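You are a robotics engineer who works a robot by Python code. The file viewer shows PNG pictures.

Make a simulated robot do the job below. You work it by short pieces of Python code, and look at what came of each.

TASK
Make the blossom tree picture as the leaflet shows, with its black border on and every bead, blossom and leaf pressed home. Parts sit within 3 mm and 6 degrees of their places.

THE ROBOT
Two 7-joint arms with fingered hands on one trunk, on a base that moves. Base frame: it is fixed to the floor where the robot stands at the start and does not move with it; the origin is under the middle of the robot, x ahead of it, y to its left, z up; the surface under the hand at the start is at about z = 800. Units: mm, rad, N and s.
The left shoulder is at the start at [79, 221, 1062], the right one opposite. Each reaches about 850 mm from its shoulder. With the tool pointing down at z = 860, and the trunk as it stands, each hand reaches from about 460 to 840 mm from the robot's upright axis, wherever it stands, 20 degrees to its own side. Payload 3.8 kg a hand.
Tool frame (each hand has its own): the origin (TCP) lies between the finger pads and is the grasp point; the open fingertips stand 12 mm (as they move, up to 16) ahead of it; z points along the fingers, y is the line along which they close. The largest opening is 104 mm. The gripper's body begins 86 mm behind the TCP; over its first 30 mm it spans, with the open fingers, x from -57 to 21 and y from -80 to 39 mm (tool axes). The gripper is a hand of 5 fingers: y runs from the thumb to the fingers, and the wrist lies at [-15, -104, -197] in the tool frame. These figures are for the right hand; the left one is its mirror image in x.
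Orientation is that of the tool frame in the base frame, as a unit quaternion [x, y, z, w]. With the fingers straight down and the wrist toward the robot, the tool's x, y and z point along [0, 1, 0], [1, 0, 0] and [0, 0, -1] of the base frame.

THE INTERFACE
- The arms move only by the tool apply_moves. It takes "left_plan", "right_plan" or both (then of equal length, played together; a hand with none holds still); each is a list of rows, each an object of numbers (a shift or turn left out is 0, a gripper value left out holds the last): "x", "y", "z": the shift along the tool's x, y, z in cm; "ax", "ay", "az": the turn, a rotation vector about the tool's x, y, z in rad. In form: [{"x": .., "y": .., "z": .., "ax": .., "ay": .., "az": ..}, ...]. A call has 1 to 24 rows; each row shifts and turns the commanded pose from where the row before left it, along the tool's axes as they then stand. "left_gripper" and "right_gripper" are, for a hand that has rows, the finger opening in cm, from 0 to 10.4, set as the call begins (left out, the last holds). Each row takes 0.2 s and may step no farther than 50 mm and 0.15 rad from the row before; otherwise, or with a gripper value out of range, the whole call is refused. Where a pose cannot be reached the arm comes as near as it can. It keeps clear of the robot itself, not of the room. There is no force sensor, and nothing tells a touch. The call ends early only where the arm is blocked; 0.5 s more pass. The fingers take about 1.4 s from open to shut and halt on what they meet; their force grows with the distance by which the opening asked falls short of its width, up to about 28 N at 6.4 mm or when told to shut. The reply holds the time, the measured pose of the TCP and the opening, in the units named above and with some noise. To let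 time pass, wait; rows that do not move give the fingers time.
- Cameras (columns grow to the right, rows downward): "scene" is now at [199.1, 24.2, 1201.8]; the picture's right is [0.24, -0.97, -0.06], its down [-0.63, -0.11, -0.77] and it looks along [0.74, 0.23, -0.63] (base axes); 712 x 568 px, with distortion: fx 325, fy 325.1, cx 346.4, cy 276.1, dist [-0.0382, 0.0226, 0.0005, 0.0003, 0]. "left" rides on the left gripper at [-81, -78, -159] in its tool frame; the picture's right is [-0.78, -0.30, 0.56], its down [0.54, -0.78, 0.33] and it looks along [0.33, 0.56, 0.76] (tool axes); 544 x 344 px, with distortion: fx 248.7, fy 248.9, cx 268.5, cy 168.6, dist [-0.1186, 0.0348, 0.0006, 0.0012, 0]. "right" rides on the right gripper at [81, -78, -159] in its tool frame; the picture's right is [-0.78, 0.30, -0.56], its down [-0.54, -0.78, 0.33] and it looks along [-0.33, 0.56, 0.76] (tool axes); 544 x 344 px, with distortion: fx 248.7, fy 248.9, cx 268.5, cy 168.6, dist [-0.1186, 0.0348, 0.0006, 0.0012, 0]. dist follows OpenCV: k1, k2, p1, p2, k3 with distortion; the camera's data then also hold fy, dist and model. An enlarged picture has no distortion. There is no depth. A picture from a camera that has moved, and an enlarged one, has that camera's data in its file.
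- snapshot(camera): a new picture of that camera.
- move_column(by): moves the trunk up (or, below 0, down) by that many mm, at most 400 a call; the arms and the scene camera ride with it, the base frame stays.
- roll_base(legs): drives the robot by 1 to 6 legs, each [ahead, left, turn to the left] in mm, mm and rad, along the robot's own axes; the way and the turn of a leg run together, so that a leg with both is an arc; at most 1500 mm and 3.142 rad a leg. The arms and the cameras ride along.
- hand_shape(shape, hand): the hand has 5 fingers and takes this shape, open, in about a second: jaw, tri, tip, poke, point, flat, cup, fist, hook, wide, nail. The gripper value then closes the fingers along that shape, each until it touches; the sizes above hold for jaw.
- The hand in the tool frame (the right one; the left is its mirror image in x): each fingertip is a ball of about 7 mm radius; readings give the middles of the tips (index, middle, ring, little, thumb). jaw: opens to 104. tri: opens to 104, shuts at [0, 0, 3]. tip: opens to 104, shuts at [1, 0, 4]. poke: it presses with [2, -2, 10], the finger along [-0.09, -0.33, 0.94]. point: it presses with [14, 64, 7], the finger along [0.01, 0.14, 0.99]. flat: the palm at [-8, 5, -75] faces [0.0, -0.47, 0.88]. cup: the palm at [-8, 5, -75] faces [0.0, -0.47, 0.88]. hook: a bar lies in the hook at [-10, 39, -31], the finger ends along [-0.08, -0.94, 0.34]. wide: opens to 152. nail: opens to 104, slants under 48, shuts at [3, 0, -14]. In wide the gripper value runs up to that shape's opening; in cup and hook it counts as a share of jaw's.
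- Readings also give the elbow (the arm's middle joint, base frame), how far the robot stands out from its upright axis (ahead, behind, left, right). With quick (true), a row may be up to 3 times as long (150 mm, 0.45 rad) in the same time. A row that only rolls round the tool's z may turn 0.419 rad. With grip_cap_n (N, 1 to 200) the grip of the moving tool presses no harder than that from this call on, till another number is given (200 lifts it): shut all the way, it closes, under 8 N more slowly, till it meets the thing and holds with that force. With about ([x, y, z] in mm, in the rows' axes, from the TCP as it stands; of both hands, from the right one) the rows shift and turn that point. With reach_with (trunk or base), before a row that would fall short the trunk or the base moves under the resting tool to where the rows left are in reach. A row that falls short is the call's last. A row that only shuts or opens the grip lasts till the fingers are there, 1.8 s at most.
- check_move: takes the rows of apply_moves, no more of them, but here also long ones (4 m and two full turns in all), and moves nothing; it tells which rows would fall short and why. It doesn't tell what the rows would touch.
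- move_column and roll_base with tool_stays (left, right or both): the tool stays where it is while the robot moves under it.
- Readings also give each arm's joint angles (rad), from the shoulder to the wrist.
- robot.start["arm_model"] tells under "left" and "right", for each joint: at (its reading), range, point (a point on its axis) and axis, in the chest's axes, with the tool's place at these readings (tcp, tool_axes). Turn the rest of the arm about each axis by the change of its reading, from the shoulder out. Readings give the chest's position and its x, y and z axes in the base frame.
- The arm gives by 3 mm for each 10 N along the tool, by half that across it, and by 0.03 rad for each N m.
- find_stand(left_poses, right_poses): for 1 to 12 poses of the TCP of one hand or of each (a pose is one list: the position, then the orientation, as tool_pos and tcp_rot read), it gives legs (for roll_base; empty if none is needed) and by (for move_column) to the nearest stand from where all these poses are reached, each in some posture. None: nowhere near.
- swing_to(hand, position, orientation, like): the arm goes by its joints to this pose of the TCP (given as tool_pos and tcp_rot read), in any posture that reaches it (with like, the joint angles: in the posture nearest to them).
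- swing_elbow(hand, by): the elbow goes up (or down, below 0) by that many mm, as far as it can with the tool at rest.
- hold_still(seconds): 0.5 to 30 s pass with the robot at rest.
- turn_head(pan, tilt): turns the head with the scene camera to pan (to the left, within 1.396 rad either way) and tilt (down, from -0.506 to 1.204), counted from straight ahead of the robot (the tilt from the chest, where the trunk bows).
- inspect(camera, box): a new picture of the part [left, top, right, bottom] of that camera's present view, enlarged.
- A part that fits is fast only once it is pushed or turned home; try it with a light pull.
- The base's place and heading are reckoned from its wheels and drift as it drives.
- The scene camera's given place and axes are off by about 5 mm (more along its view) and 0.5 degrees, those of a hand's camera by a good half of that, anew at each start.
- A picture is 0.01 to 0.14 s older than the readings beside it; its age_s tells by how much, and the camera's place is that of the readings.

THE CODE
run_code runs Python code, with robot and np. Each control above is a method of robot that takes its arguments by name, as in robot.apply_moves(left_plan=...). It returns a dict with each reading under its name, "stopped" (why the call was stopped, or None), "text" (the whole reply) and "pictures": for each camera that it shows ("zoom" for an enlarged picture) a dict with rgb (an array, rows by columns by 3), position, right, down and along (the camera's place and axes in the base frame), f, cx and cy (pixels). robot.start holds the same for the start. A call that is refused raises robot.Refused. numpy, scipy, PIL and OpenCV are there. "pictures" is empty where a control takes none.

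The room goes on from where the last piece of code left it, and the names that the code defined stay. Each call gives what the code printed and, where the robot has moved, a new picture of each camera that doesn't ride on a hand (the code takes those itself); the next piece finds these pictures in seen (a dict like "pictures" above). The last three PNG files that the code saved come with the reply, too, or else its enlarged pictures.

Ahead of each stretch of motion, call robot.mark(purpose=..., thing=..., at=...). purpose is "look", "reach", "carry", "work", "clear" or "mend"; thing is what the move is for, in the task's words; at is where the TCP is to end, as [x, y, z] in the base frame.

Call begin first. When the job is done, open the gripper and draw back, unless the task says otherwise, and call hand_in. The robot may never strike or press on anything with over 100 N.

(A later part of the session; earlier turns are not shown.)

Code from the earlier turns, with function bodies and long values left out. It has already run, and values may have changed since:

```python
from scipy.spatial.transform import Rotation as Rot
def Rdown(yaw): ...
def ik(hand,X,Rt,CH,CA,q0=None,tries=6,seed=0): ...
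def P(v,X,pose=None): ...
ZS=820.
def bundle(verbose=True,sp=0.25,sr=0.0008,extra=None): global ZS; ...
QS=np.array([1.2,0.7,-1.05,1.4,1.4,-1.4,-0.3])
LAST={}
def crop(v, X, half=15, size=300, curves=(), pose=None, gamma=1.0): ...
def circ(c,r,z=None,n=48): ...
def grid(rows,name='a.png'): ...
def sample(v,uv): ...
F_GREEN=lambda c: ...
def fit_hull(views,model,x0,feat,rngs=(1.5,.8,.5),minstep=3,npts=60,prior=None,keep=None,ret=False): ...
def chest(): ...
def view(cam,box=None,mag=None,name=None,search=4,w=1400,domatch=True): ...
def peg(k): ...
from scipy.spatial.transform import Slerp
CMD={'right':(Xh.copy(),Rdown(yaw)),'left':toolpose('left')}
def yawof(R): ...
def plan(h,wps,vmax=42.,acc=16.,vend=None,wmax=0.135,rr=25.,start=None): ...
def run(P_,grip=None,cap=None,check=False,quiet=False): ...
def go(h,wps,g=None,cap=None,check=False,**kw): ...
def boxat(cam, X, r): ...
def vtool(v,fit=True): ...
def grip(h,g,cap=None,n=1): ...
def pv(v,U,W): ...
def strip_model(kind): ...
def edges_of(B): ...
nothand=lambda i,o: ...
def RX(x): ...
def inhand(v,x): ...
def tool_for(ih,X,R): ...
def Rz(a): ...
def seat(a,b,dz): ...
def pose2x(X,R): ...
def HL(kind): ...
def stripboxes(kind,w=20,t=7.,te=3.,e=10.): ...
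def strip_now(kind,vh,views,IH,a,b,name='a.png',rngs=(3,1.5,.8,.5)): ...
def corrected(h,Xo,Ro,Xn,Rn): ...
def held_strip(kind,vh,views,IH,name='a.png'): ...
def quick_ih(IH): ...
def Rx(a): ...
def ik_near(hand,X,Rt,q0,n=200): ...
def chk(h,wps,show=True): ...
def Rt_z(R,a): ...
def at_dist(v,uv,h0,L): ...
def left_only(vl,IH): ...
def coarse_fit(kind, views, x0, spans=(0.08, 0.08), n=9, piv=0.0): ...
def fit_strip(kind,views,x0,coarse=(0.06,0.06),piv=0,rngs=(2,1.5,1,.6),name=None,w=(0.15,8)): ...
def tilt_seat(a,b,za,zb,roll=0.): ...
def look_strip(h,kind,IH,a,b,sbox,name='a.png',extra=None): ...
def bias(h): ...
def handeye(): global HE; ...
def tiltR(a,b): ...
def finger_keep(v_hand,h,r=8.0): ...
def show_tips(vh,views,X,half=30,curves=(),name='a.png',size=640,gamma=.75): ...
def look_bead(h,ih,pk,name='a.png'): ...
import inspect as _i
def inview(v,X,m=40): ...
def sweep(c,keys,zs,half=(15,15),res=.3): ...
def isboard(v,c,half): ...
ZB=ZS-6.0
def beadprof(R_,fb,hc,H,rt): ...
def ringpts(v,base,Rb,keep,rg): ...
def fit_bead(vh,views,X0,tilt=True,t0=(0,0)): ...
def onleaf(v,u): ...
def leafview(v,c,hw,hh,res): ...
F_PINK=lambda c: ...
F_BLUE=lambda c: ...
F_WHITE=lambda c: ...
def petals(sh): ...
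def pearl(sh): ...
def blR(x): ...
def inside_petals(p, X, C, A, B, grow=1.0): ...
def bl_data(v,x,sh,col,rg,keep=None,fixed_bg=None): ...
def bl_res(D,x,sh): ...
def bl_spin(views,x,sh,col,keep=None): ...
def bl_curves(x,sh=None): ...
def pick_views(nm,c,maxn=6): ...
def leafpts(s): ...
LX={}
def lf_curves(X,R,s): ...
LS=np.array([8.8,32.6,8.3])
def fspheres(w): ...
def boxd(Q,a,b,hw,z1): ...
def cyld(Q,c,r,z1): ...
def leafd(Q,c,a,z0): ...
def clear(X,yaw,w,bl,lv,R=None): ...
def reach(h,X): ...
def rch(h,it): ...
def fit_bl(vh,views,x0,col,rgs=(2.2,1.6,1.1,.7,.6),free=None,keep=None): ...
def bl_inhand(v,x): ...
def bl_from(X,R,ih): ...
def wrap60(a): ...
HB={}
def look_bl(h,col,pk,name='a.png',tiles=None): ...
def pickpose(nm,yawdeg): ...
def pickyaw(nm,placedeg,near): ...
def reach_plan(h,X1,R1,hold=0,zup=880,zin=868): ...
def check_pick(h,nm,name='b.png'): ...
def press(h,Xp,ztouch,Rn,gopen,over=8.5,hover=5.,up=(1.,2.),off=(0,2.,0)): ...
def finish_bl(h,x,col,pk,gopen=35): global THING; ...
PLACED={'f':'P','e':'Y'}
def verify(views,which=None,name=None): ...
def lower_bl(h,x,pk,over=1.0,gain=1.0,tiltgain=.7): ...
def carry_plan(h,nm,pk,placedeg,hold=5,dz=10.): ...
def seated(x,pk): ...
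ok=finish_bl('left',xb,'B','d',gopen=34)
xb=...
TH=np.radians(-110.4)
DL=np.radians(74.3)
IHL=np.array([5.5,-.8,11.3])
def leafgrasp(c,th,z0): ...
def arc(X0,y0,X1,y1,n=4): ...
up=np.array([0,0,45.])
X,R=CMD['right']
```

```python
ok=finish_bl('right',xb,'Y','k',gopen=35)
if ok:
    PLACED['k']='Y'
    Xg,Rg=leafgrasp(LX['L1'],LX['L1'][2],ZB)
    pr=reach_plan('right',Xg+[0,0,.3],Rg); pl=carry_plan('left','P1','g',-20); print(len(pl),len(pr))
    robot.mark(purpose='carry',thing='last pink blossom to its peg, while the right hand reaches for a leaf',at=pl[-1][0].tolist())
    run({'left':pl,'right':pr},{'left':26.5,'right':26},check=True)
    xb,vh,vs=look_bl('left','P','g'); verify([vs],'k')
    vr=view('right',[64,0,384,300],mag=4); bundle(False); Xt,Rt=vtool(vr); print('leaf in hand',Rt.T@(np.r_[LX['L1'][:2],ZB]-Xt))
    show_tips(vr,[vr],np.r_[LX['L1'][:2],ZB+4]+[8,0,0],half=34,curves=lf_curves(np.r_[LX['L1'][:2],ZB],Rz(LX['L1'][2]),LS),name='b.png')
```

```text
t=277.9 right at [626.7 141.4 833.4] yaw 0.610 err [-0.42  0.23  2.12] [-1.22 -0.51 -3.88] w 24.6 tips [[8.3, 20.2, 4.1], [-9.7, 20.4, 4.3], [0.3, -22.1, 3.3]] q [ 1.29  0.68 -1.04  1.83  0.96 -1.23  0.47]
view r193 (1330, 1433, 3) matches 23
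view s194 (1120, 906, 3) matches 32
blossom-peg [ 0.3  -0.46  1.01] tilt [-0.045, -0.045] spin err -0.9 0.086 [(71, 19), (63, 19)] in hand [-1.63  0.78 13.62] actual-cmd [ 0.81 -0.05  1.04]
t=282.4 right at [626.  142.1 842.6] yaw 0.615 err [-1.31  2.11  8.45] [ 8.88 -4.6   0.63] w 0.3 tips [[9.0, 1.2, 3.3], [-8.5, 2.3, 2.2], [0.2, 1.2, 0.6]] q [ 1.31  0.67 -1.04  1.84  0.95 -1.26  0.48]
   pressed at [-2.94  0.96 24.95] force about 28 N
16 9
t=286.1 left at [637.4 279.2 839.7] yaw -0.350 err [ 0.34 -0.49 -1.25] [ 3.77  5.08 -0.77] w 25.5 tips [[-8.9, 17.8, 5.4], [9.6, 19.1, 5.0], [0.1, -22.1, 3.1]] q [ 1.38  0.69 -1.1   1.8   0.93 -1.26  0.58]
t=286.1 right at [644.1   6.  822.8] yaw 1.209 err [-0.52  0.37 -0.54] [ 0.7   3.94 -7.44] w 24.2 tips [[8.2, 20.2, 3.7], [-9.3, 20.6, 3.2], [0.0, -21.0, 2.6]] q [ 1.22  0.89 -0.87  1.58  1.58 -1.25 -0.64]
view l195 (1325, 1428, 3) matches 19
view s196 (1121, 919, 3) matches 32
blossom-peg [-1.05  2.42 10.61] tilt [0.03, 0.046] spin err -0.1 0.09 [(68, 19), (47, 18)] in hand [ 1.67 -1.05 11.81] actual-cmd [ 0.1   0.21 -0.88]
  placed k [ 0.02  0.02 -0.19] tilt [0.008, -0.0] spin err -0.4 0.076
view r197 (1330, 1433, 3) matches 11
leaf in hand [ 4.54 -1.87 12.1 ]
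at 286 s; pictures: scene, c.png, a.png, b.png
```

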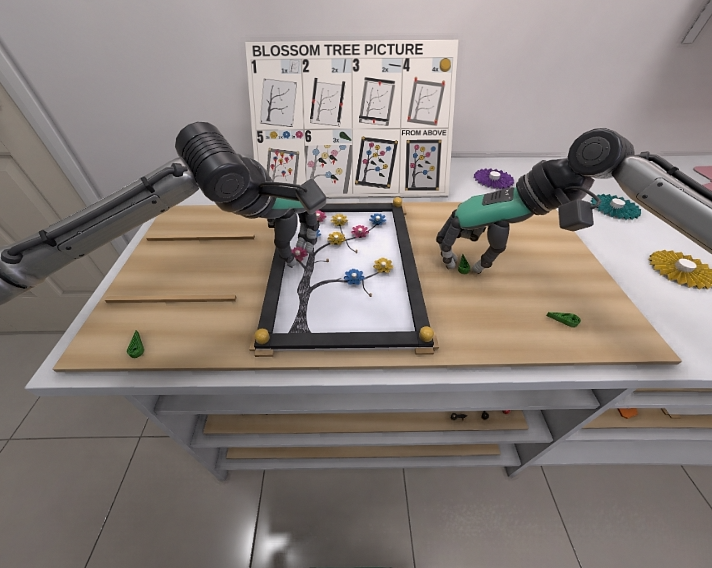

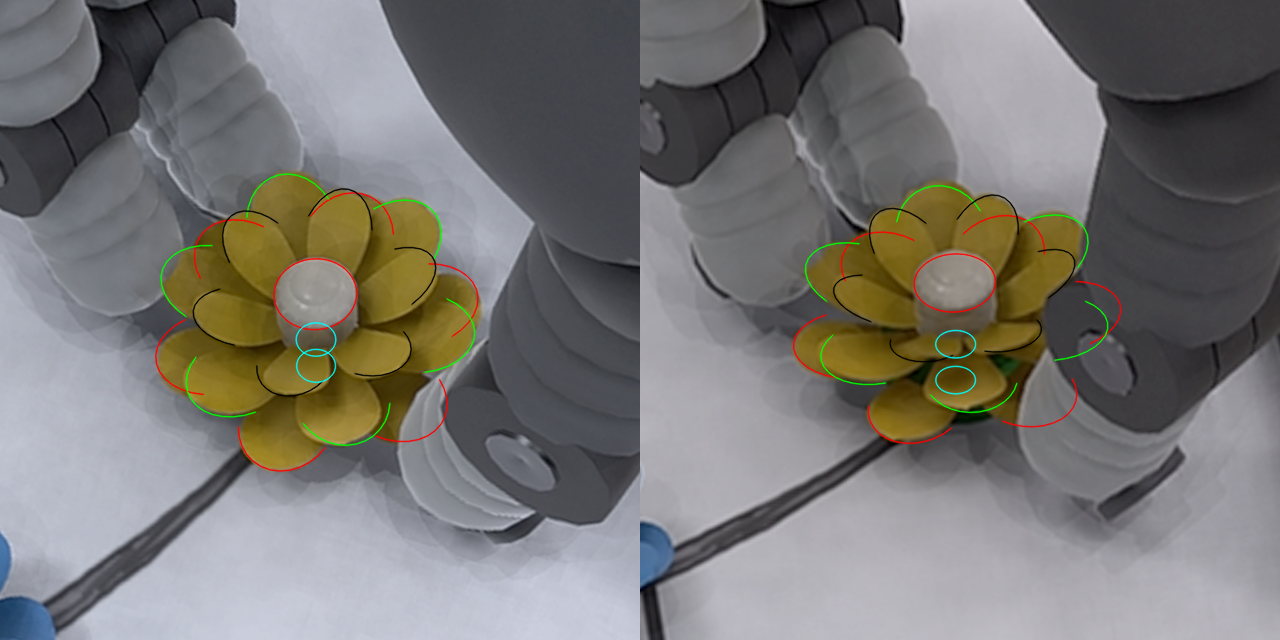

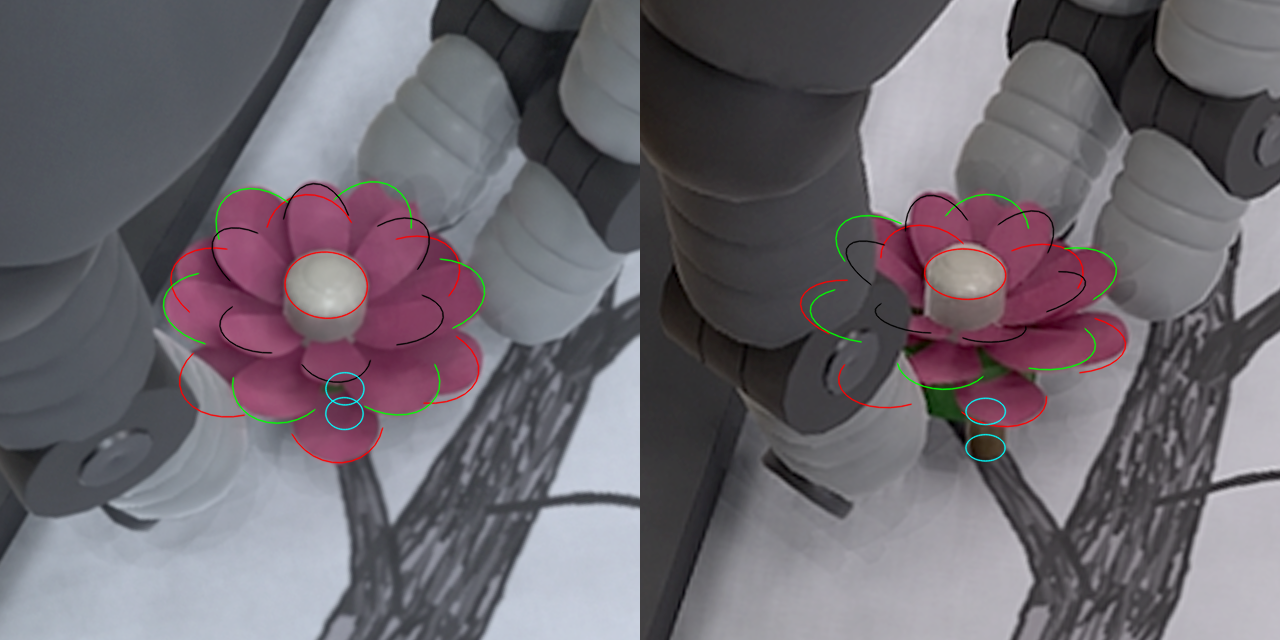

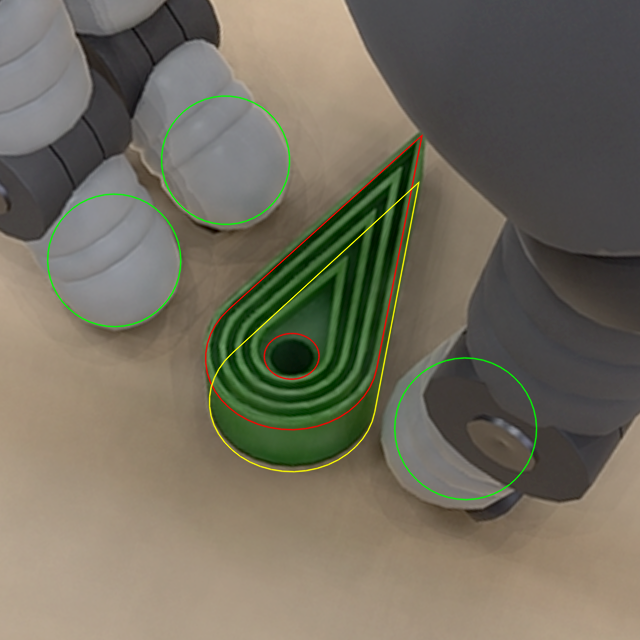

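```python
def fit_lf(vh,views,x0,rgs=(3,2,1,.6,.5),zw=.05,tw=3.):
    keep=finger_keep(vh,vh['cam'],r=7.8) if vh is not None else None; x0=np.array(x0,float); PT_=leafpts(LS)
    return fit_hull(views,lambda q:PT_@blR(q).T+q[:3],x0,F_GREEN,rngs=rgs,minstep=2,npts=110,keep=keep,prior=lambda q:(q-x0)*[.03,.03,zw,tw,tw,.1])
ok=finish_bl('left',xb,'P','g',gopen=35)
if ok:
    PLACED['g']='P'
    XL,RL=CMD['left']; XR,RR=CMD['right']; park=np.array([670,560,915.]); RP=Rdown(np.radians(-80))
    pl=plan('left',[(np.r_[XL[:2],885],RL),(park,RP)],acc=16,rr=30)
    robot.mark(purpose='clear',thing='left hand off the picture, while the right hand grips the leaf',at=park.tolist())
    run({'left':pl,'right':[(XR,RR)]},{'left':35,'right':13},check=True)
    vr=view('right',[64,0,384,300],mag=4); vs=view('scene',[270,150,500,335]); bundle(False); verify([vs],'g')
    x0=np.r_[LX['L1'][:2],ZB,0,0,LX['L1'][2]]; xl,e,n=fit_lf(vr,[vr,vs],x0); HB['right']=bl_inhand(vr,xl)
    print('leaf moved',xl[:3]-x0[:3],xl[3:5].round(3).tolist(),np.degrees(xl[5]-x0[5]).round(1),e,n,'in hand',HB['right'][0])
    show_tips(vr,[vr,vs],xl[:3]+[8,0,4],half=32,curves=lf_curves(xl[:3],blR(xl),LS),name='a.png')
```

```text
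t=287.6 left at [637.6 275.8 830.2] yaw -0.352 err [-0.09 -1.74  0.81] [ 1.04  1.41 -3.55] w 25.1 tips [[-8.9, 17.8, 5.4], [9.4, 18.4, 3.5], [-0.1, -23.4, 2.4]] q [ 1.34  0.71 -1.11  1.82  0.88 -1.2   0.61]
view l198 (1325, 1428, 3) matches 18
view s199 (1120, 906, 3) matches 29
blossom-peg [ 0.51 -0.1  -0.13] tilt [-0.016, -0.022] spin err -0.5 0.081 [(68, 20), (55, 18)] in hand [ 1.65 -0.84 11.85] actual-cmd [0.4  0.21 0.05]
t=292.6 left at [638.5 279.8 842.6] yaw -0.348 err [ 2.62 -0.35  8.42] [ -8.02 -12.94   0.71] w 0.0 tips [[-10.2, -0.7, 1.7], [10.3, -5.6, -2.6], [-1.2, 8.5, -2.3]] q [ 1.36  0.69 -1.09  1.8   0.92 -1.25  0.59]
   pressed at [ 0.74  0.33 24.92] force about 28 N
t=295.5 left at [670.5 561.8 914.7] yaw -1.401 err [ 0.5  1.8 -0.3] [-3.99 -0.35 -4.26] w 33.8 tips [[-8.9, 25.2, 4.8], [7.9, 24.9, 4.3], [0.2, -25.4, 2.8]] q [ 1.77  0.55 -0.9   0.36  1.61 -1.81 -1.59]
t=295.5 right at [644.8   7.7 824.2] yaw 1.209 err [0.18 2.07 0.86] [ 2.67  3.58 -7.44] w 12.5 tips [[9.2, 13.0, 5.8], [-8.5, 12.7, 3.9], [0.1, -16.2, 3.2]] q [ 1.22  0.89 -0.87  1.58  1.58 -1.25 -0.64]
view r200 (1330, 1433, 3) matches 9
view s201 (1127, 1393, 3) matches 32
  placed g [ 0.02 -0.02  0.36] tilt [0.007, -0.017] spin err -6.5 0.103
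leaf moved [0.51 0.88 0.85] [-0.084, -0.018] -9.0 0.06945892098523535 [71, 68] in hand [ 4.84 -0.78 11.27]
at 295 s; pictures: scene, c.png, a.png
```

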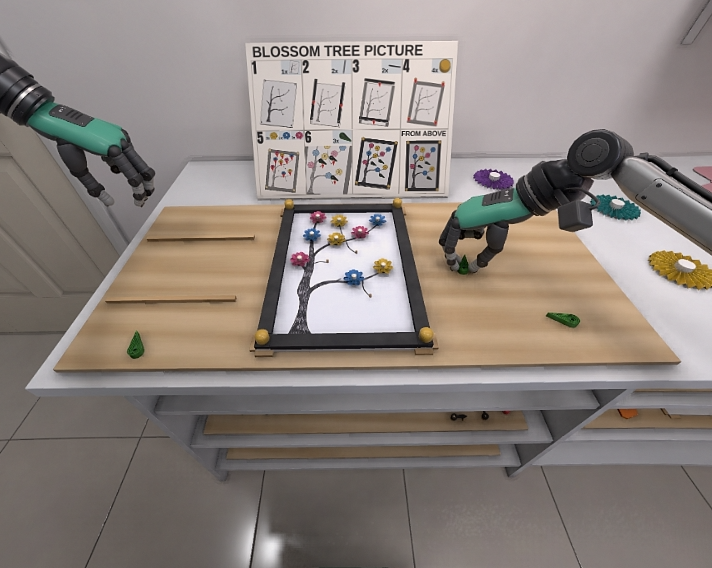

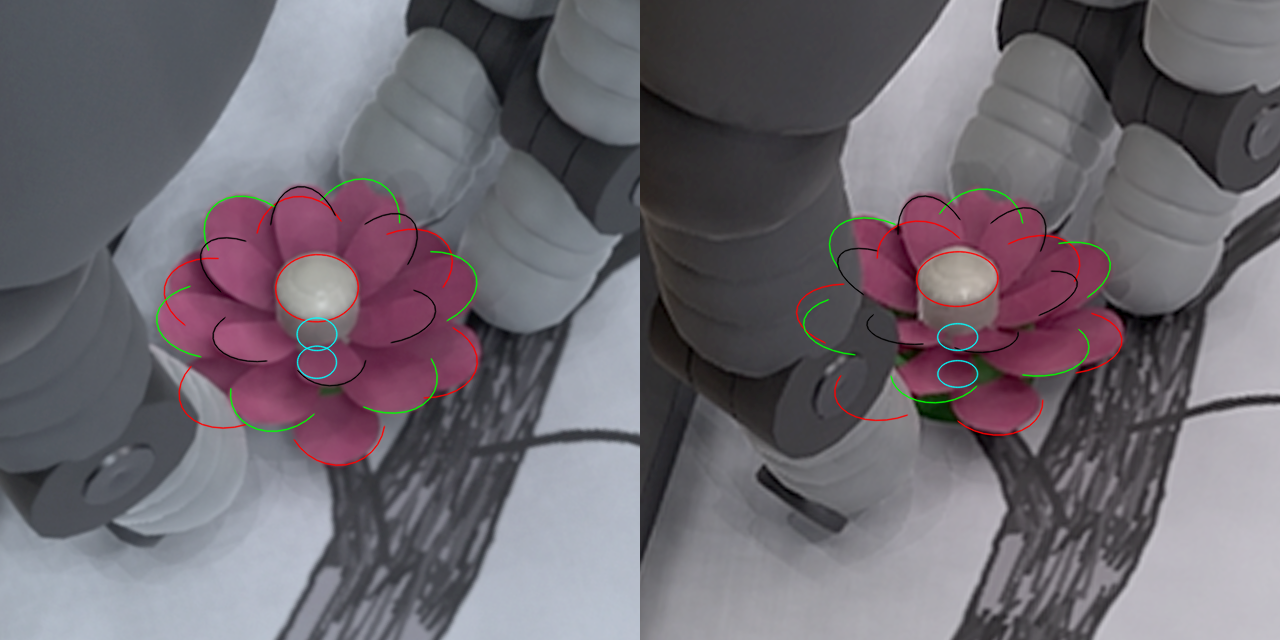

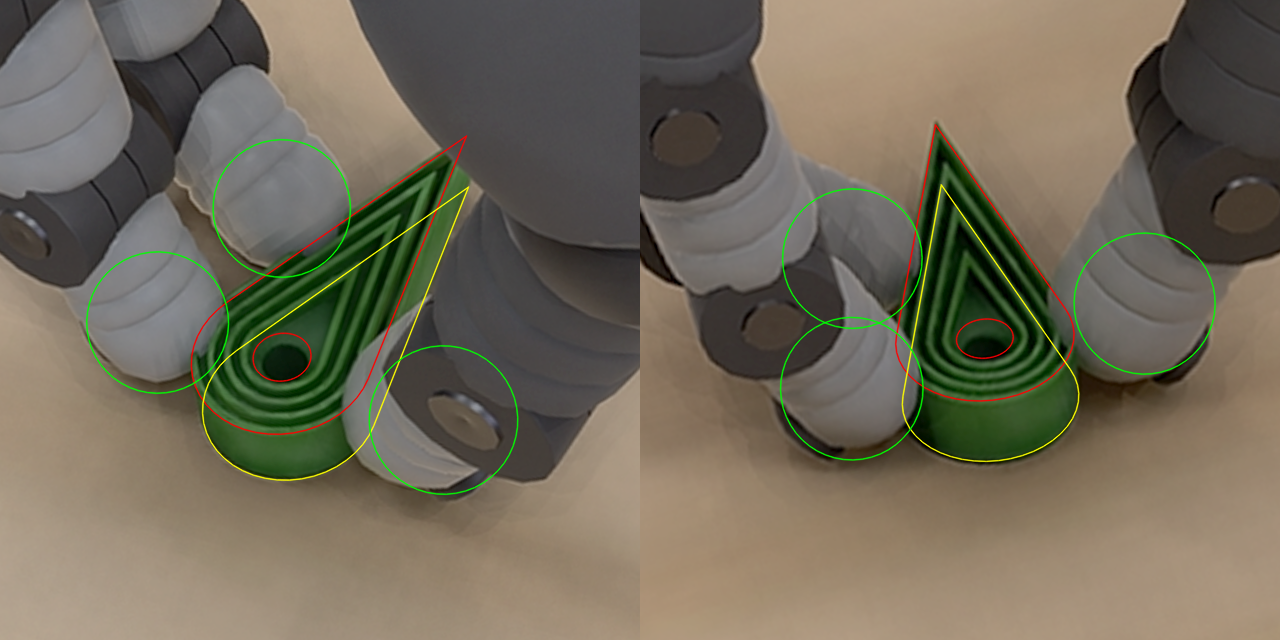

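```python
def look_lf(h,pk,name='a.png',extra=True):
    X,R=CMD[h]; vh=view(h,[64,0,384,300],mag=4); vl=view('left',[200,0,544,260],mag=5); vs=view('scene',[270,150,440,345]); bundle(False)
    Xt,Rt=vtool(vh); x0=bl_from(Xt,Rt,HB[h]); x,e,n=fit_lf(vh,[vh],x0,zw=.6,tw=8)
    good=[vh]
    for v in (vl,vs):
        c=x[:3]+blR(x)@[8,0,4]
        if inview(v,c,60):
            uv=P(v,(np.array([[a,b,8.3] for a in(-5,0,5,10,15,20) for b in(-2,2)])@blR(x).T+x[:3])); fr=(F_GREEN(sample(v,uv))>20).mean()
            print('  visible in',v['cam'],round(fr,2))
            if fr>.55: good.append(v)
    if len(good)>1: x,e,n=fit_lf(vh,good,x,rgs=(1.5,1,.6,.5))
    HB[h]=bl_inhand(vh,x)
    print('leaf-peg',x[:3]-peg(pk),'tilt',x[3:5].round(3).tolist(),'angle err %.1f'%np.degrees((x[5]-TH+np.pi)%(2*np.pi)-np.pi),round(e,3),n,'in hand',HB[h][0],'actual-cmd',Xt-X)
    cv=lf_curves(x[:3],blR(x),LS)+[(circ(peg(pk)+[0,0,z],2),(0,255,255)) for z in(0,5)]
    grid([[crop(v,x[:3]+blR(x)@[8,0,2],30,520,cv,gamma=.75)[0] for v in (vh,vl,vs)]],name)
    return x,vh,vl,vs
def leaf_carry(h,pk,y0,dz=10.,hold=0):
    X,R=CMD[h]; p,Rh=HB[h]; u=Rdown(0)@Rh[:,0]; y1=TH-np.arctan2(u[1],u[0]); y1=(y1+np.pi)%(2*np.pi)-np.pi
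    Rn=Rdown(y1); t=peg(pk)+[0,0,dz]-Rn@p; A=np.r_[X[:2],864]; B=np.r_[t[:2],864]; print('place yaw',np.degrees(y1))
    return [(X,R)]*hold+plan(h,[(A,Rdown(y0-.06)),((A+B)/2,Rdown((y0+y1)/2)),(B,Rdown(y1+.02)),(t,Rn)],acc=14,vend=5,rr=[18,40,18],wmax=.14)
h='right'; pr=leaf_carry(h,'i',yawof(CMD[h][1])); print(len(pr))
robot.mark(purpose='carry',thing='leaf to its peg',at=pr[-1][0].tolist())
run({h:pr},check=True)
xl,vh,vl,vs=look_lf(h,'i')
```

```text
place yaw -27.63695667248059
17
t=299.2 right at [665.9 181.8 838.2] yaw -0.481 err [-0.5   0.18 -0.74] [-0.68 -2.75  0.98] w 12.3 tips [[9.2, 13.0, 5.8], [-8.0, 12.6, 3.2], [-0.1, -16.7, 3.9]] q [ 1.43  0.21 -1.16  1.46  0.47 -1.83  1.49]
view r202 (1330, 1433, 3) matches 11
view l203 (1456, 1906, 3) matches 15
view s204 (1182, 1027, 3) matches 23
  visible in left 0.92
  visible in scene 0.67
leaf-peg [0.55 0.43 8.68] tilt [-0.033, 0.001] angle err 0.9 0.075 [75, 57, 69] in hand [ 4.43 -1.14 11.52] actual-cmd [ 0.93  0.56 -1.09]
at 299 s; pictures: scene, a.png
```

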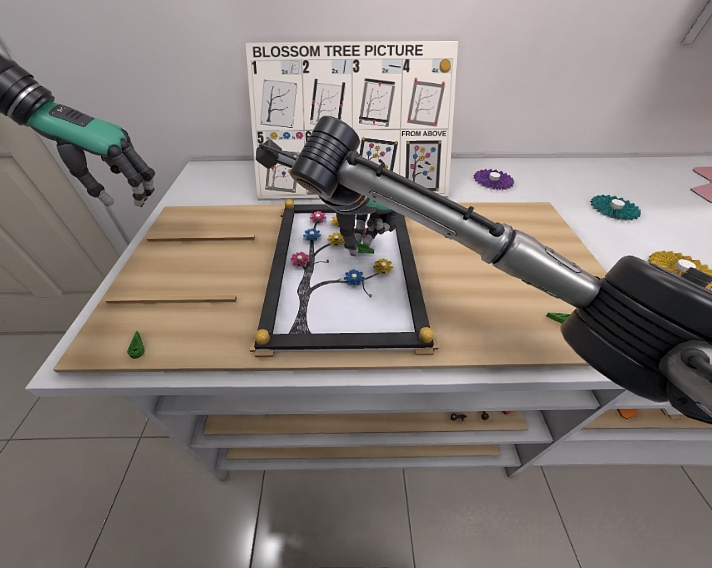

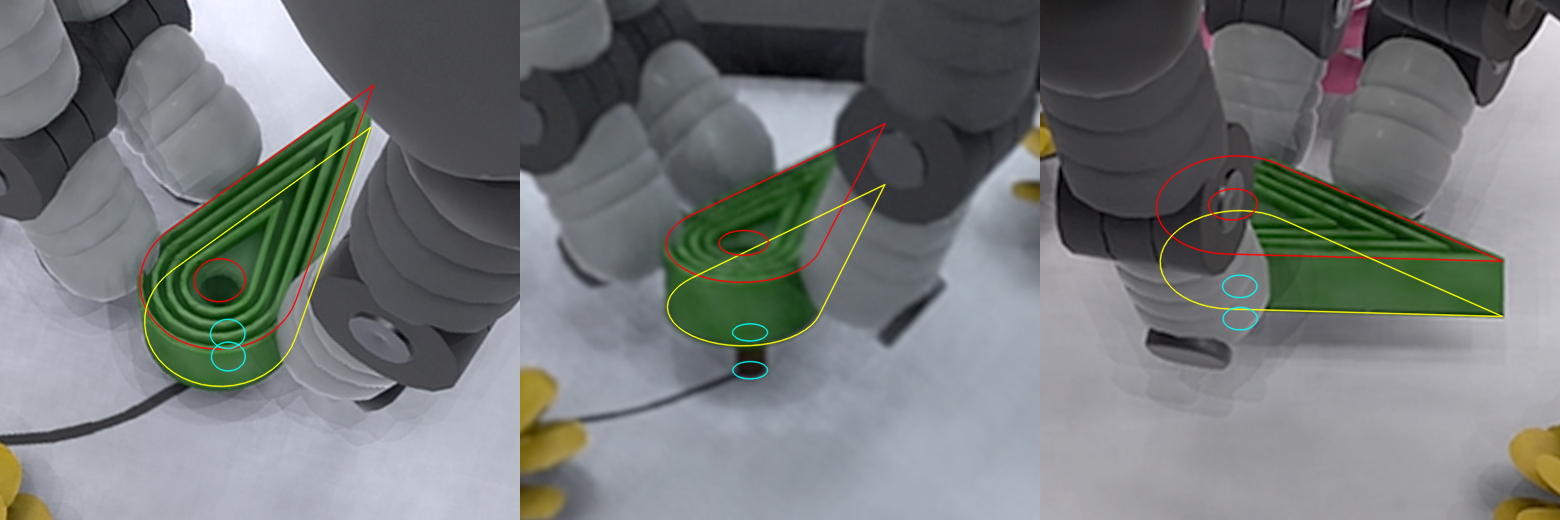

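```python
def lower_lf(h,x,pk,over=.6):
    da=-((x[5]-TH+np.pi)%(2*np.pi)-np.pi); tl_=x[3:5]*.7*(np.linalg.norm(x[3:5])>.045); dR=Rz(da)@tiltR(*(-tl_))
    tgt=x[:3].copy(); tgt[:2]=peg(pk)[:2]
    X1,R1=corrected(h,x[:3],np.eye(3),tgt,dR); dz=x[2]-ZS; z0=max(0,dz-7.6)
    zs=[z0]+list(np.linspace(z0,dz+over,5)[1:])+[dz+over]; PS=[(X1-[0,0,z],R1) for z in zs]
    if np.linalg.norm((tgt-x[:3])[:2])>1.0 or tl_.any() or abs(da)>.05:
        X,R=CMD[h]; n=int(np.ceil(np.linalg.norm(Rot.from_matrix(dR).as_rotvec())/.12)); sl=Slerp([0,1],Rot.from_matrix([R,R1]))
        PS=[(X+(X1-[0,0,z0*.4]-X)*t,sl(t).as_matrix()) for t in np.linspace(0,1,n+1)[1:]]+PS
    robot.mark(purpose='carry',thing='leaf onto its peg',at=PS[-1][0].tolist())
    run({h:PS})
lower_lf('right',xl,'i'); xl,vh,vl,vs=look_lf('right','i')
```

```text
t=300.5 right at [666.2 181.5 829.7] yaw -0.500 err [0.43 0.28 0.04] [-0.7  -2.74 -1.43] w 12.3 tips [[9.2, 13.0, 5.8], [-8.0, 12.6, 3.2], [-0.1, -16.7, 3.9]] q [ 1.42  0.21 -1.17  1.46  0.46 -1.83  1.51]
view r205 (1330, 1433, 3) matches 10
view l206 (1456, 1906, 3) matches 15
view s207 (1182, 1027, 3) matches 23
  visible in left 0.83
  visible in scene 0.67
leaf-peg [-0.14  0.57  0.84] tilt [0.022, 0.02] angle err 0.4 0.06 [84, 63, 61] in hand [ 5.45 -2.08 10.38] actual-cmd [ 1.02 -0.34 -0.84]
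at 301 s; pictures: scene, a.png
```

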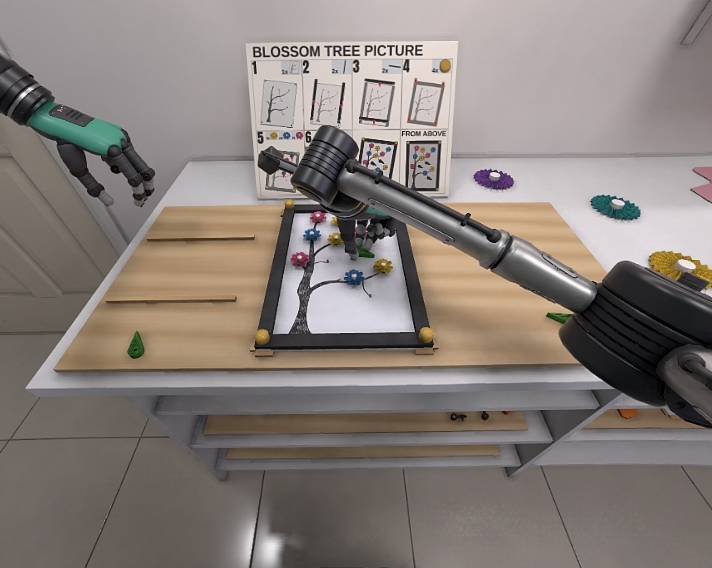

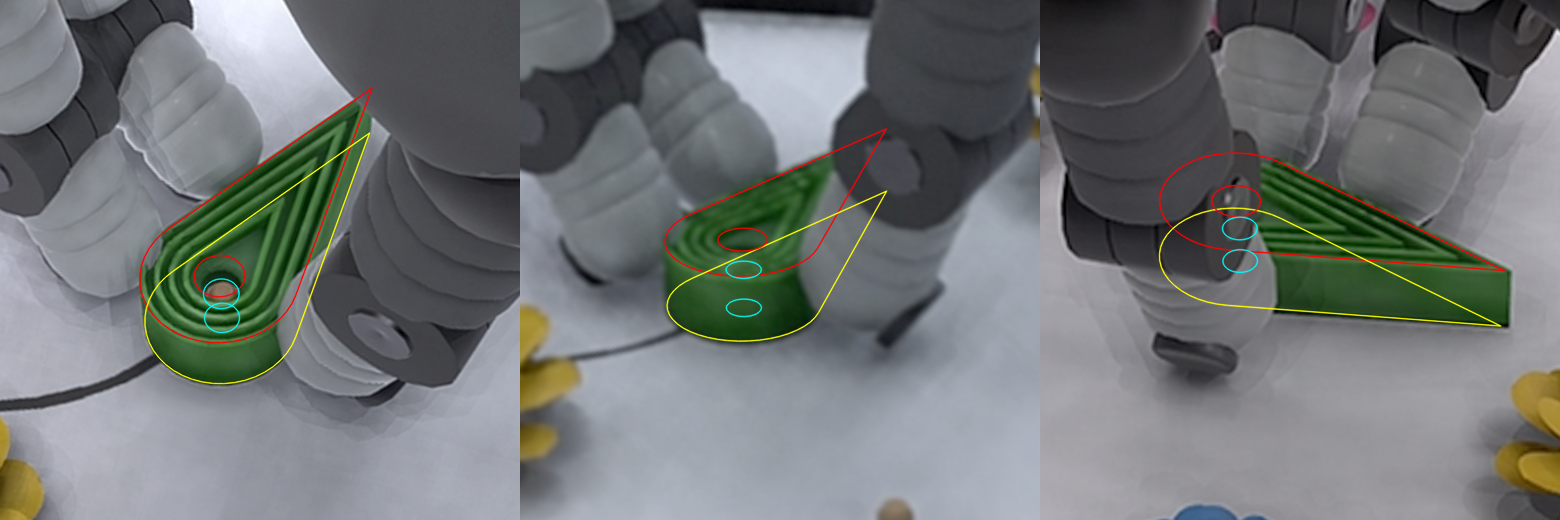

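```python
h='right'; X,R=CMD[h]; y0=yawof(R)
print('clear',clear(X,y0,24,[peg(k) for k in PLACED],[]))
def leaf_reach(h,nm,hold=3):
    X,R=CMD[h]; y0=yawof(R); Xg,Rg=leafgrasp(LX[nm],LX[nm][2],ZB); y1=LX[nm][2]+DL; Xg=Xg+[0,0,.3]
    A=np.r_[X[:2],866]; B=np.r_[Xg[:2],858]
    return [(X,R)]*hold+plan(h,[(np.r_[X[:2],845],R),(A,Rdown(y0+.1)),((A+B)/2+[0,0,4],Rdown((y0+y1)/2)),(B,Rdown(y1-.03)),(Xg,Rg)],acc=14,vend=6,rr=[6,14,40,16],wmax=.14)
pr=leaf_reach(h,'L2'); print(len(pr))
robot.mark(purpose='reach',thing='second leaf',at=pr[-1][0].tolist())
def runlong(h,pr,g):
    n=len(pr); idx=np.unique(np.linspace(0,n-1,min(n,20)).round().astype(int))
    if not chk(h,[pr[i] for i in idx]): raise RuntimeError('short')
    run({h:pr},{h:g} if g is not None else None)
runlong(h,pr,24)
def look_pick_lf(nm):
    vr=view('right',[64,0,384,300],mag=4); vs=view('scene',[270,150,600,345] if nm!='L3' else [100,150,440,375]); bundle(False); Xt,Rt=vtool(vr)
    x0=np.r_[LX[nm][:2],ZB,0,0,LX[nm][2]]; x,e,n=fit_lf(vr,[vr],x0,zw=5,tw=100); print(nm,'seen-known',x[:3]-x0[:3],np.degrees(x[5]-x0[5]).round(1),'in hand',Rt.T@(x[:3]-Xt))
    show_tips(vr,[vr,vs],x[:3]+blR(x)@[8,0,4],half=34,curves=lf_curves(x[:3],blR(x),LS),name='b.png',size=500); return x,vr,vs
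def verify_lf(views,pks,name=None):
    ims=[];out={}
    for pk in pks:
        x0=np.r_[peg(pk),0,0,TH]; PT_=leafpts(LS); vv=[v for v in views if inview(v,x0[:3],70)]
        x,e,n=fit_hull(vv,lambda q:PT_@blR(q).T+q[:3],x0,F_GREEN,rngs=(4,2.5,1.5,.8,.5),minstep=2,npts=110,prior=lambda q:(q-x0)*[.3,.3,.3,6,6,.05])
        print('  leaf',pk,x[:3]-peg(pk),'tilt',x[3:5].round(3).tolist(),'angle err %.1f'%np.degrees(x[5]-TH),round(e,3),n); out[pk]=x
        ims.append([crop(v,x0[:3]+blR(x0)@[11,0,3],27,400,lf_curves(x0[:3],blR(x0),LS),gamma=.75)[0] for v in vv])
    if name: grid(ims,name)
    return out
x,vr,vs=look_pick_lf('L2'); verify_lf([vs],'i','a.png');
```

```text
clear 2.287019949420504
29
OK
t=308.2 right at [ 542.1 -122.2  824. ] yaw 2.545 err [-1.17  0.34  0.66] [ 1.64  5.41 -6.87] w 22.8 tips [[8.5, 19.6, 4.4], [-8.3, 18.7, 4.0], [-0.1, -19.9, 2.9]] q [ 1.4   1.02 -1.11  1.43  1.94 -1.95 -1.99]
view r208 (1330, 1433, 3) matches 0
view s209 (1198, 2007, 3) matches 33
L2 seen-known [-0.52 -0.49 -0.  ] -0.0 in hand [ 6.19 -2.25 11.71]
  leaf i [-0.01  0.31  0.15] tilt [0.02, -0.031] angle err 1.1 0.028 [109]
at 308 s; pictures: scene, b.png, a.png
```

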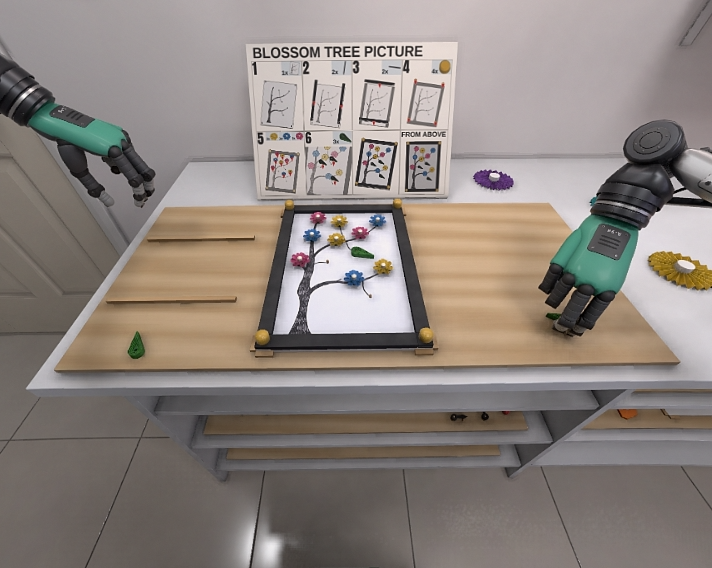

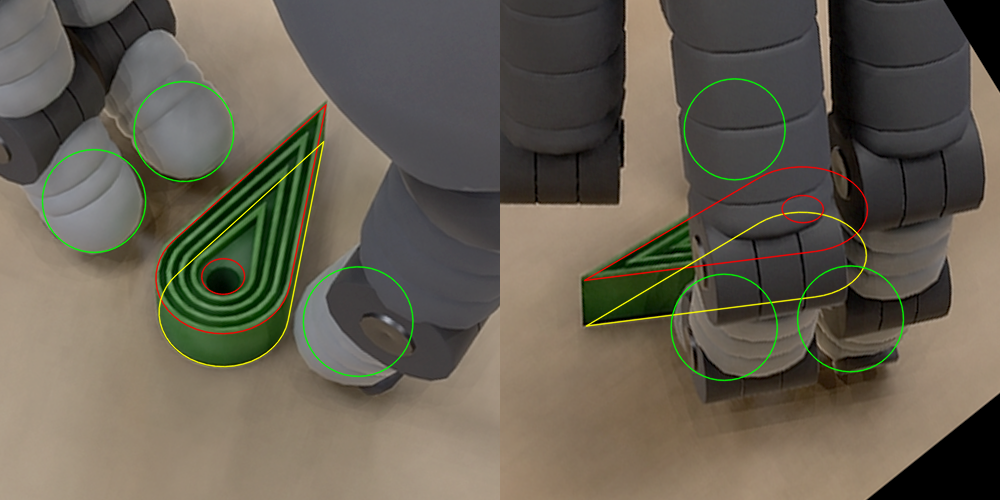

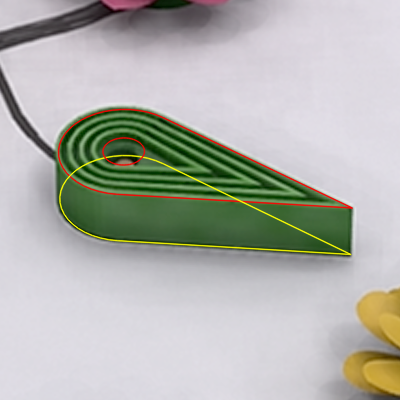

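```python
h='right'; X,R=CMD[h]; HB0=(np.array([4.8,-1.2,11.4]),HB[h][1].copy())
u=Rdown(0)@HB0[1][:,0]; HB0=(HB0[0],Rdown(0).T@Rz(np.arctan2(u[1],u[0])))
X1=X+R@[1.0,-1.0,0]+[0,0,-.2]
robot.mark(purpose='carry',thing='second leaf to its peg',at=(peg('l')+[0,0,21]).tolist())
run({h:[(X1,R)]*5},{h:13})
vr=view('right',[64,0,384,300],mag=4,domatch=False); Xt,Rt=vtool(vr); x,e,n=fit_lf(vr,[vr],bl_from(Xt,Rt,HB0),rgs=(4,3,2,1,.6),zw=1.5,tw=10); HB[h]=bl_inhand(vr,x)
print('in hand',HB[h][0],'turned %.1f'%np.degrees(x[5]-LX['L2'][2]),x[3:5],e,n)
show_tips(vr,[vr],x[:3]+blR(x)@[8,0,4],half=30,curves=lf_curves(x[:3],blR(x),LS),name='b.png',size=480)
assert e<.15 and abs(np.degrees(x[5]-LX['L2'][2]))<20
pr=leaf_carry(h,'l',yawof(CMD[h][1])); print(len(pr)); runlong(h,pr,None)
xl,vh,vl,vs=look_lf(h,'l')
```

```text
t=309.6 right at [ 543.1 -123.1  823. ] yaw 2.552 err [-0.44  0.83 -0.14] [2.59 3.65 0.31] w 12.3 tips [[8.6, 12.9, 4.3], [-8.6, 13.2, 2.7], [0.1, -13.8, 3.0]] q [ 1.41  1.02 -1.11  1.42  1.93 -1.96 -2.  ]
view r210 (1330, 1433, 3) matches 0
in hand [ 6.21 -0.94 11.39] turned -8.0 [ 0.03 -0.03] 0.0322022365603142 [79]
place yaw -28.08014356456786
26
OK
t=315.8 right at [566.4 155.1 838.9] yaw -0.489 err [-0.62  0.37 -0.11] [-5.49  1.37  1.51] w 12.0 tips [[9.2, 13.7, 3.7], [-8.8, 13.9, 4.3], [-0.7, -16.0, 2.9]] q [ 1.69  0.45 -1.52  1.92  0.86 -1.87  1.92]
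view r211 (1330, 1433, 3) matches 15
view l212 (1456, 1906, 3) matches 15
view s213 (1182, 1027, 3) matches 26
  visible in scene 0.5
leaf-peg [-0.13  0.17  9.67] tilt [-0.019, -0.023] angle err -2.0 0.04 [88] in hand [ 6.84 -1.3  11.36] actual-cmd [-0.15 -0.53 -0.35]
at 316 s; pictures: scene, b.png, a.png
```

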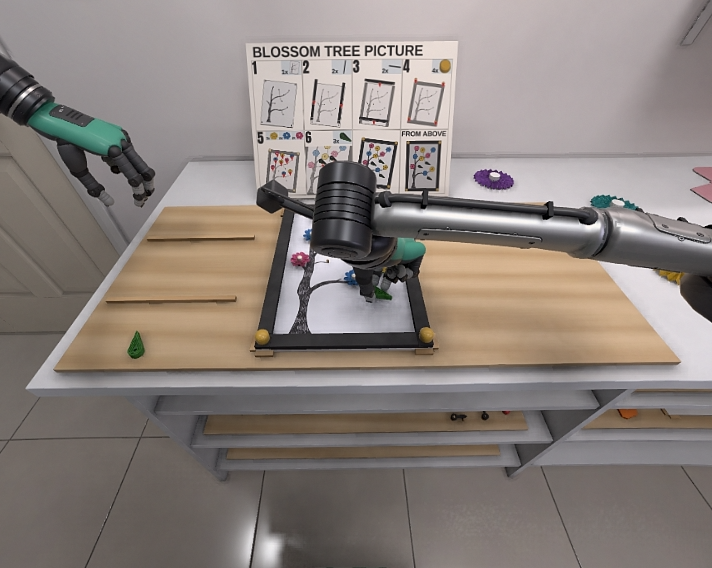

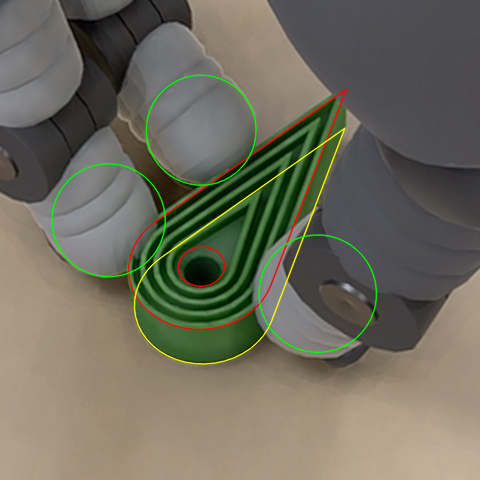

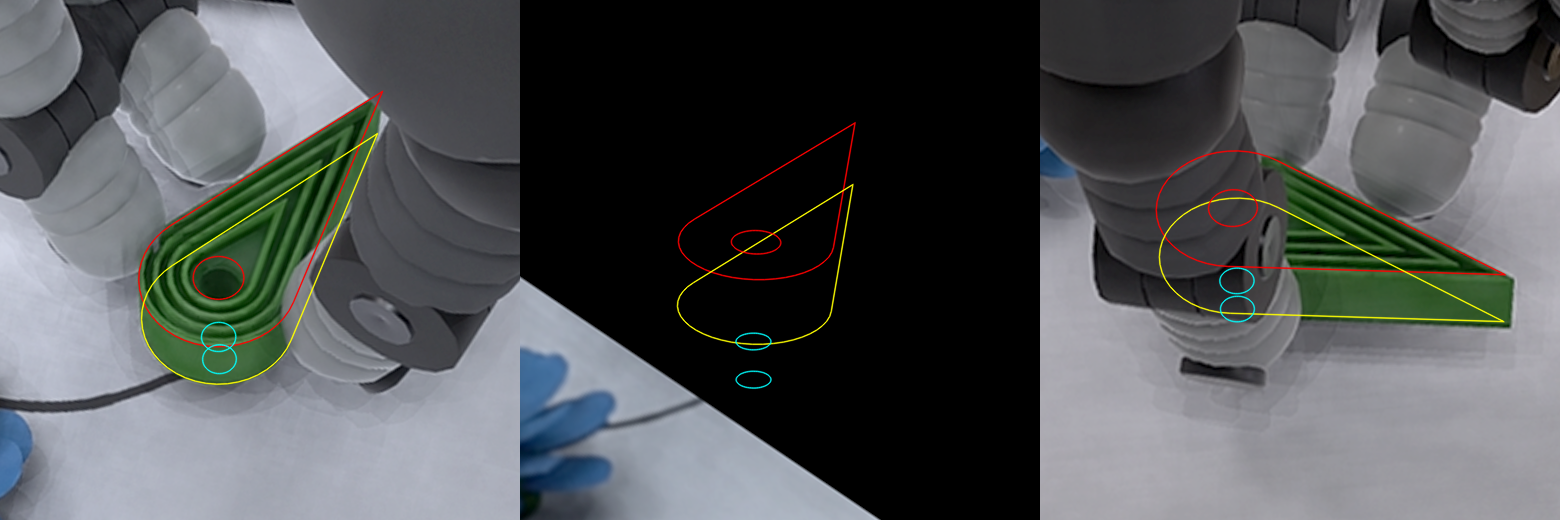

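```python
src=_i.getsource(look_lf).replace('fr>.55','fr>.4').replace("[200,0,544,260]","[200,0,544,300]"); exec(src)
xl,e,n=fit_lf(vh,[vh,vs],xl,rgs=(1.5,1,.6,.5)); print(xl[:3]-peg('l'),xl[3:5],np.degrees(xl[5]-TH),e,n)
lower_lf('right',xl,'l'); xl,vh,vl,vs=look_lf('right','l')
```

```text
[ 0.19 -0.75  8.47] [-0.02 -0.01] -2.4246602694343093 0.05271948902720415 [83, 64]
t=317.1 right at [568.6 156.8 829.5] yaw -0.454 err [ 1.56  1.41 -0.44] [ 4.01  4.89 -5.83] w 12.0 tips [[9.2, 13.7, 3.7], [-8.8, 13.9, 4.3], [0.3, -14.7, 2.8]] q [ 1.67  0.46 -1.53  1.93  0.84 -1.83  1.89]
view r214 (1330, 1433, 3) matches 15
view l215 (1671, 1906, 3) matches 15
view s216 (1182, 1027, 3) matches 29
  visible in scene 0.5
leaf-peg [ 0.23 -0.32  0.28] tilt [-0.079, 0.049] angle err 0.5 0.063 [79, 62] in hand [ 4.91 -0.91 12.12] actual-cmd [0.94 0.01 0.03]
at 317 s; pictures: scene, a.png
```

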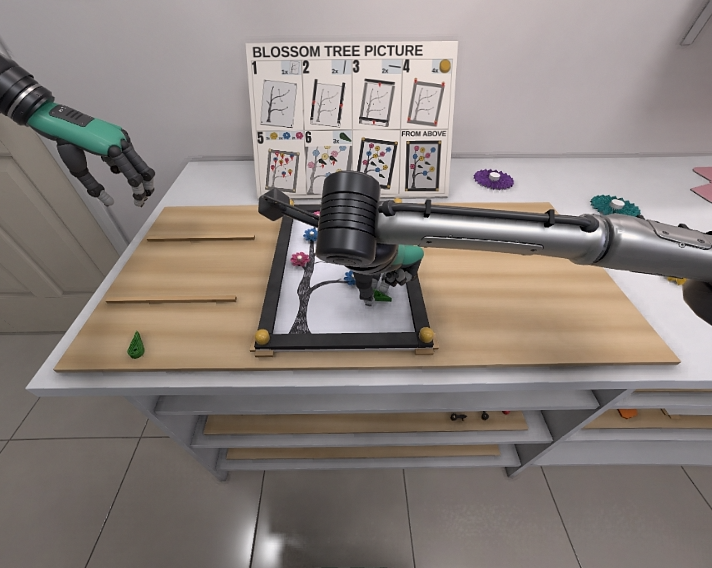

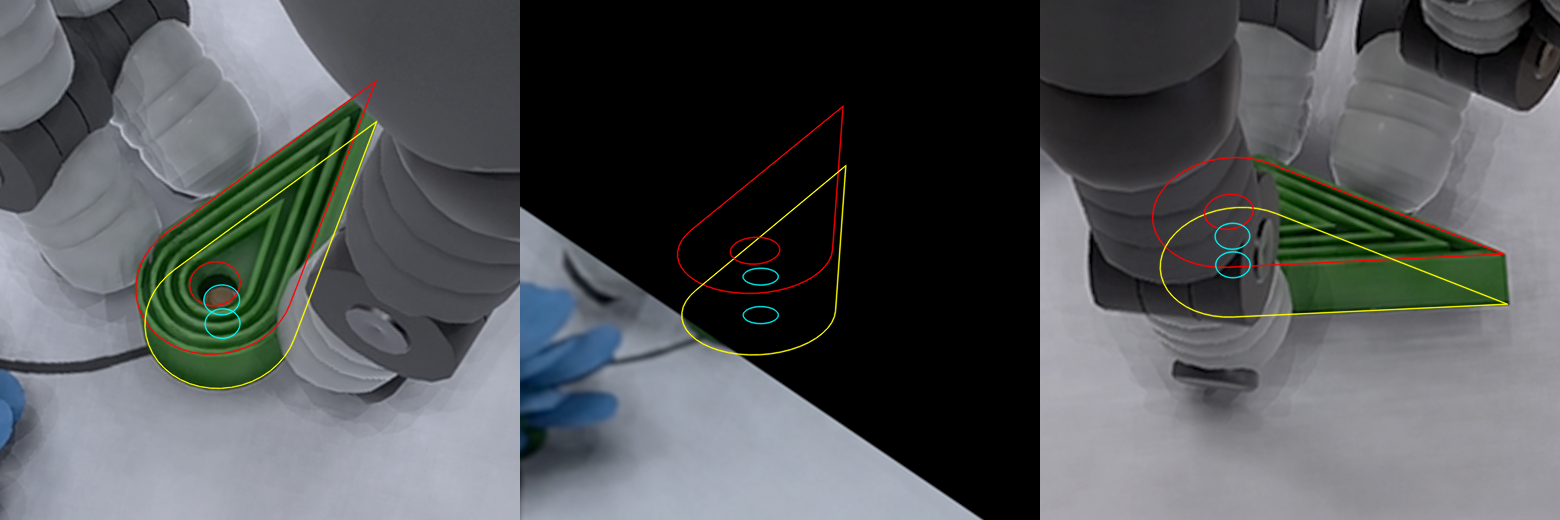

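```python
h='right'; pr=leaf_reach(h,'L3'); print(len(pr), LAST['left_elbow'] if 'left_elbow' in LAST else [k for k in LAST if 'elbow' in k])
robot.mark(purpose='reach',thing='third leaf',at=pr[-1][0].tolist())
runlong(h,pr,25)
x,vr,vs=look_pick_lf('L3'); verify_lf([vs],'il','a.png');
```

```text
23 [366.1, 536.8, 1071.2]
OK
t=323.0 right at [462.8 474.6 825.8] yaw 1.715 err [2.15 0.09 2.46] [-0.58  7.98 -1.88] w 22.2 tips [[9.5, 18.7, 3.6], [-10.0, 20.1, 3.5], [-0.5, -20.8, 3.4]] q [ 1.66 -0.21 -1.51  1.16  1.62 -0.98 -0.35]
view r217 (1330, 1433, 3) matches 0
view s218 (1378, 2070, 3) matches 32
L3 seen-known [-0.17 -2.29 -0.  ] -0.4 in hand [ 7.53 -3.23 12.4 ]
  leaf i [0.03 1.5  0.04] tilt [0.001, 0.001] angle err -0.8 0.009 [10]
  leaf l [-0.07  0.13  0.55] tilt [0.027, -0.012] angle err 0.0 0.029 [110]
at 323 s; pictures: scene, b.png, a.png
```

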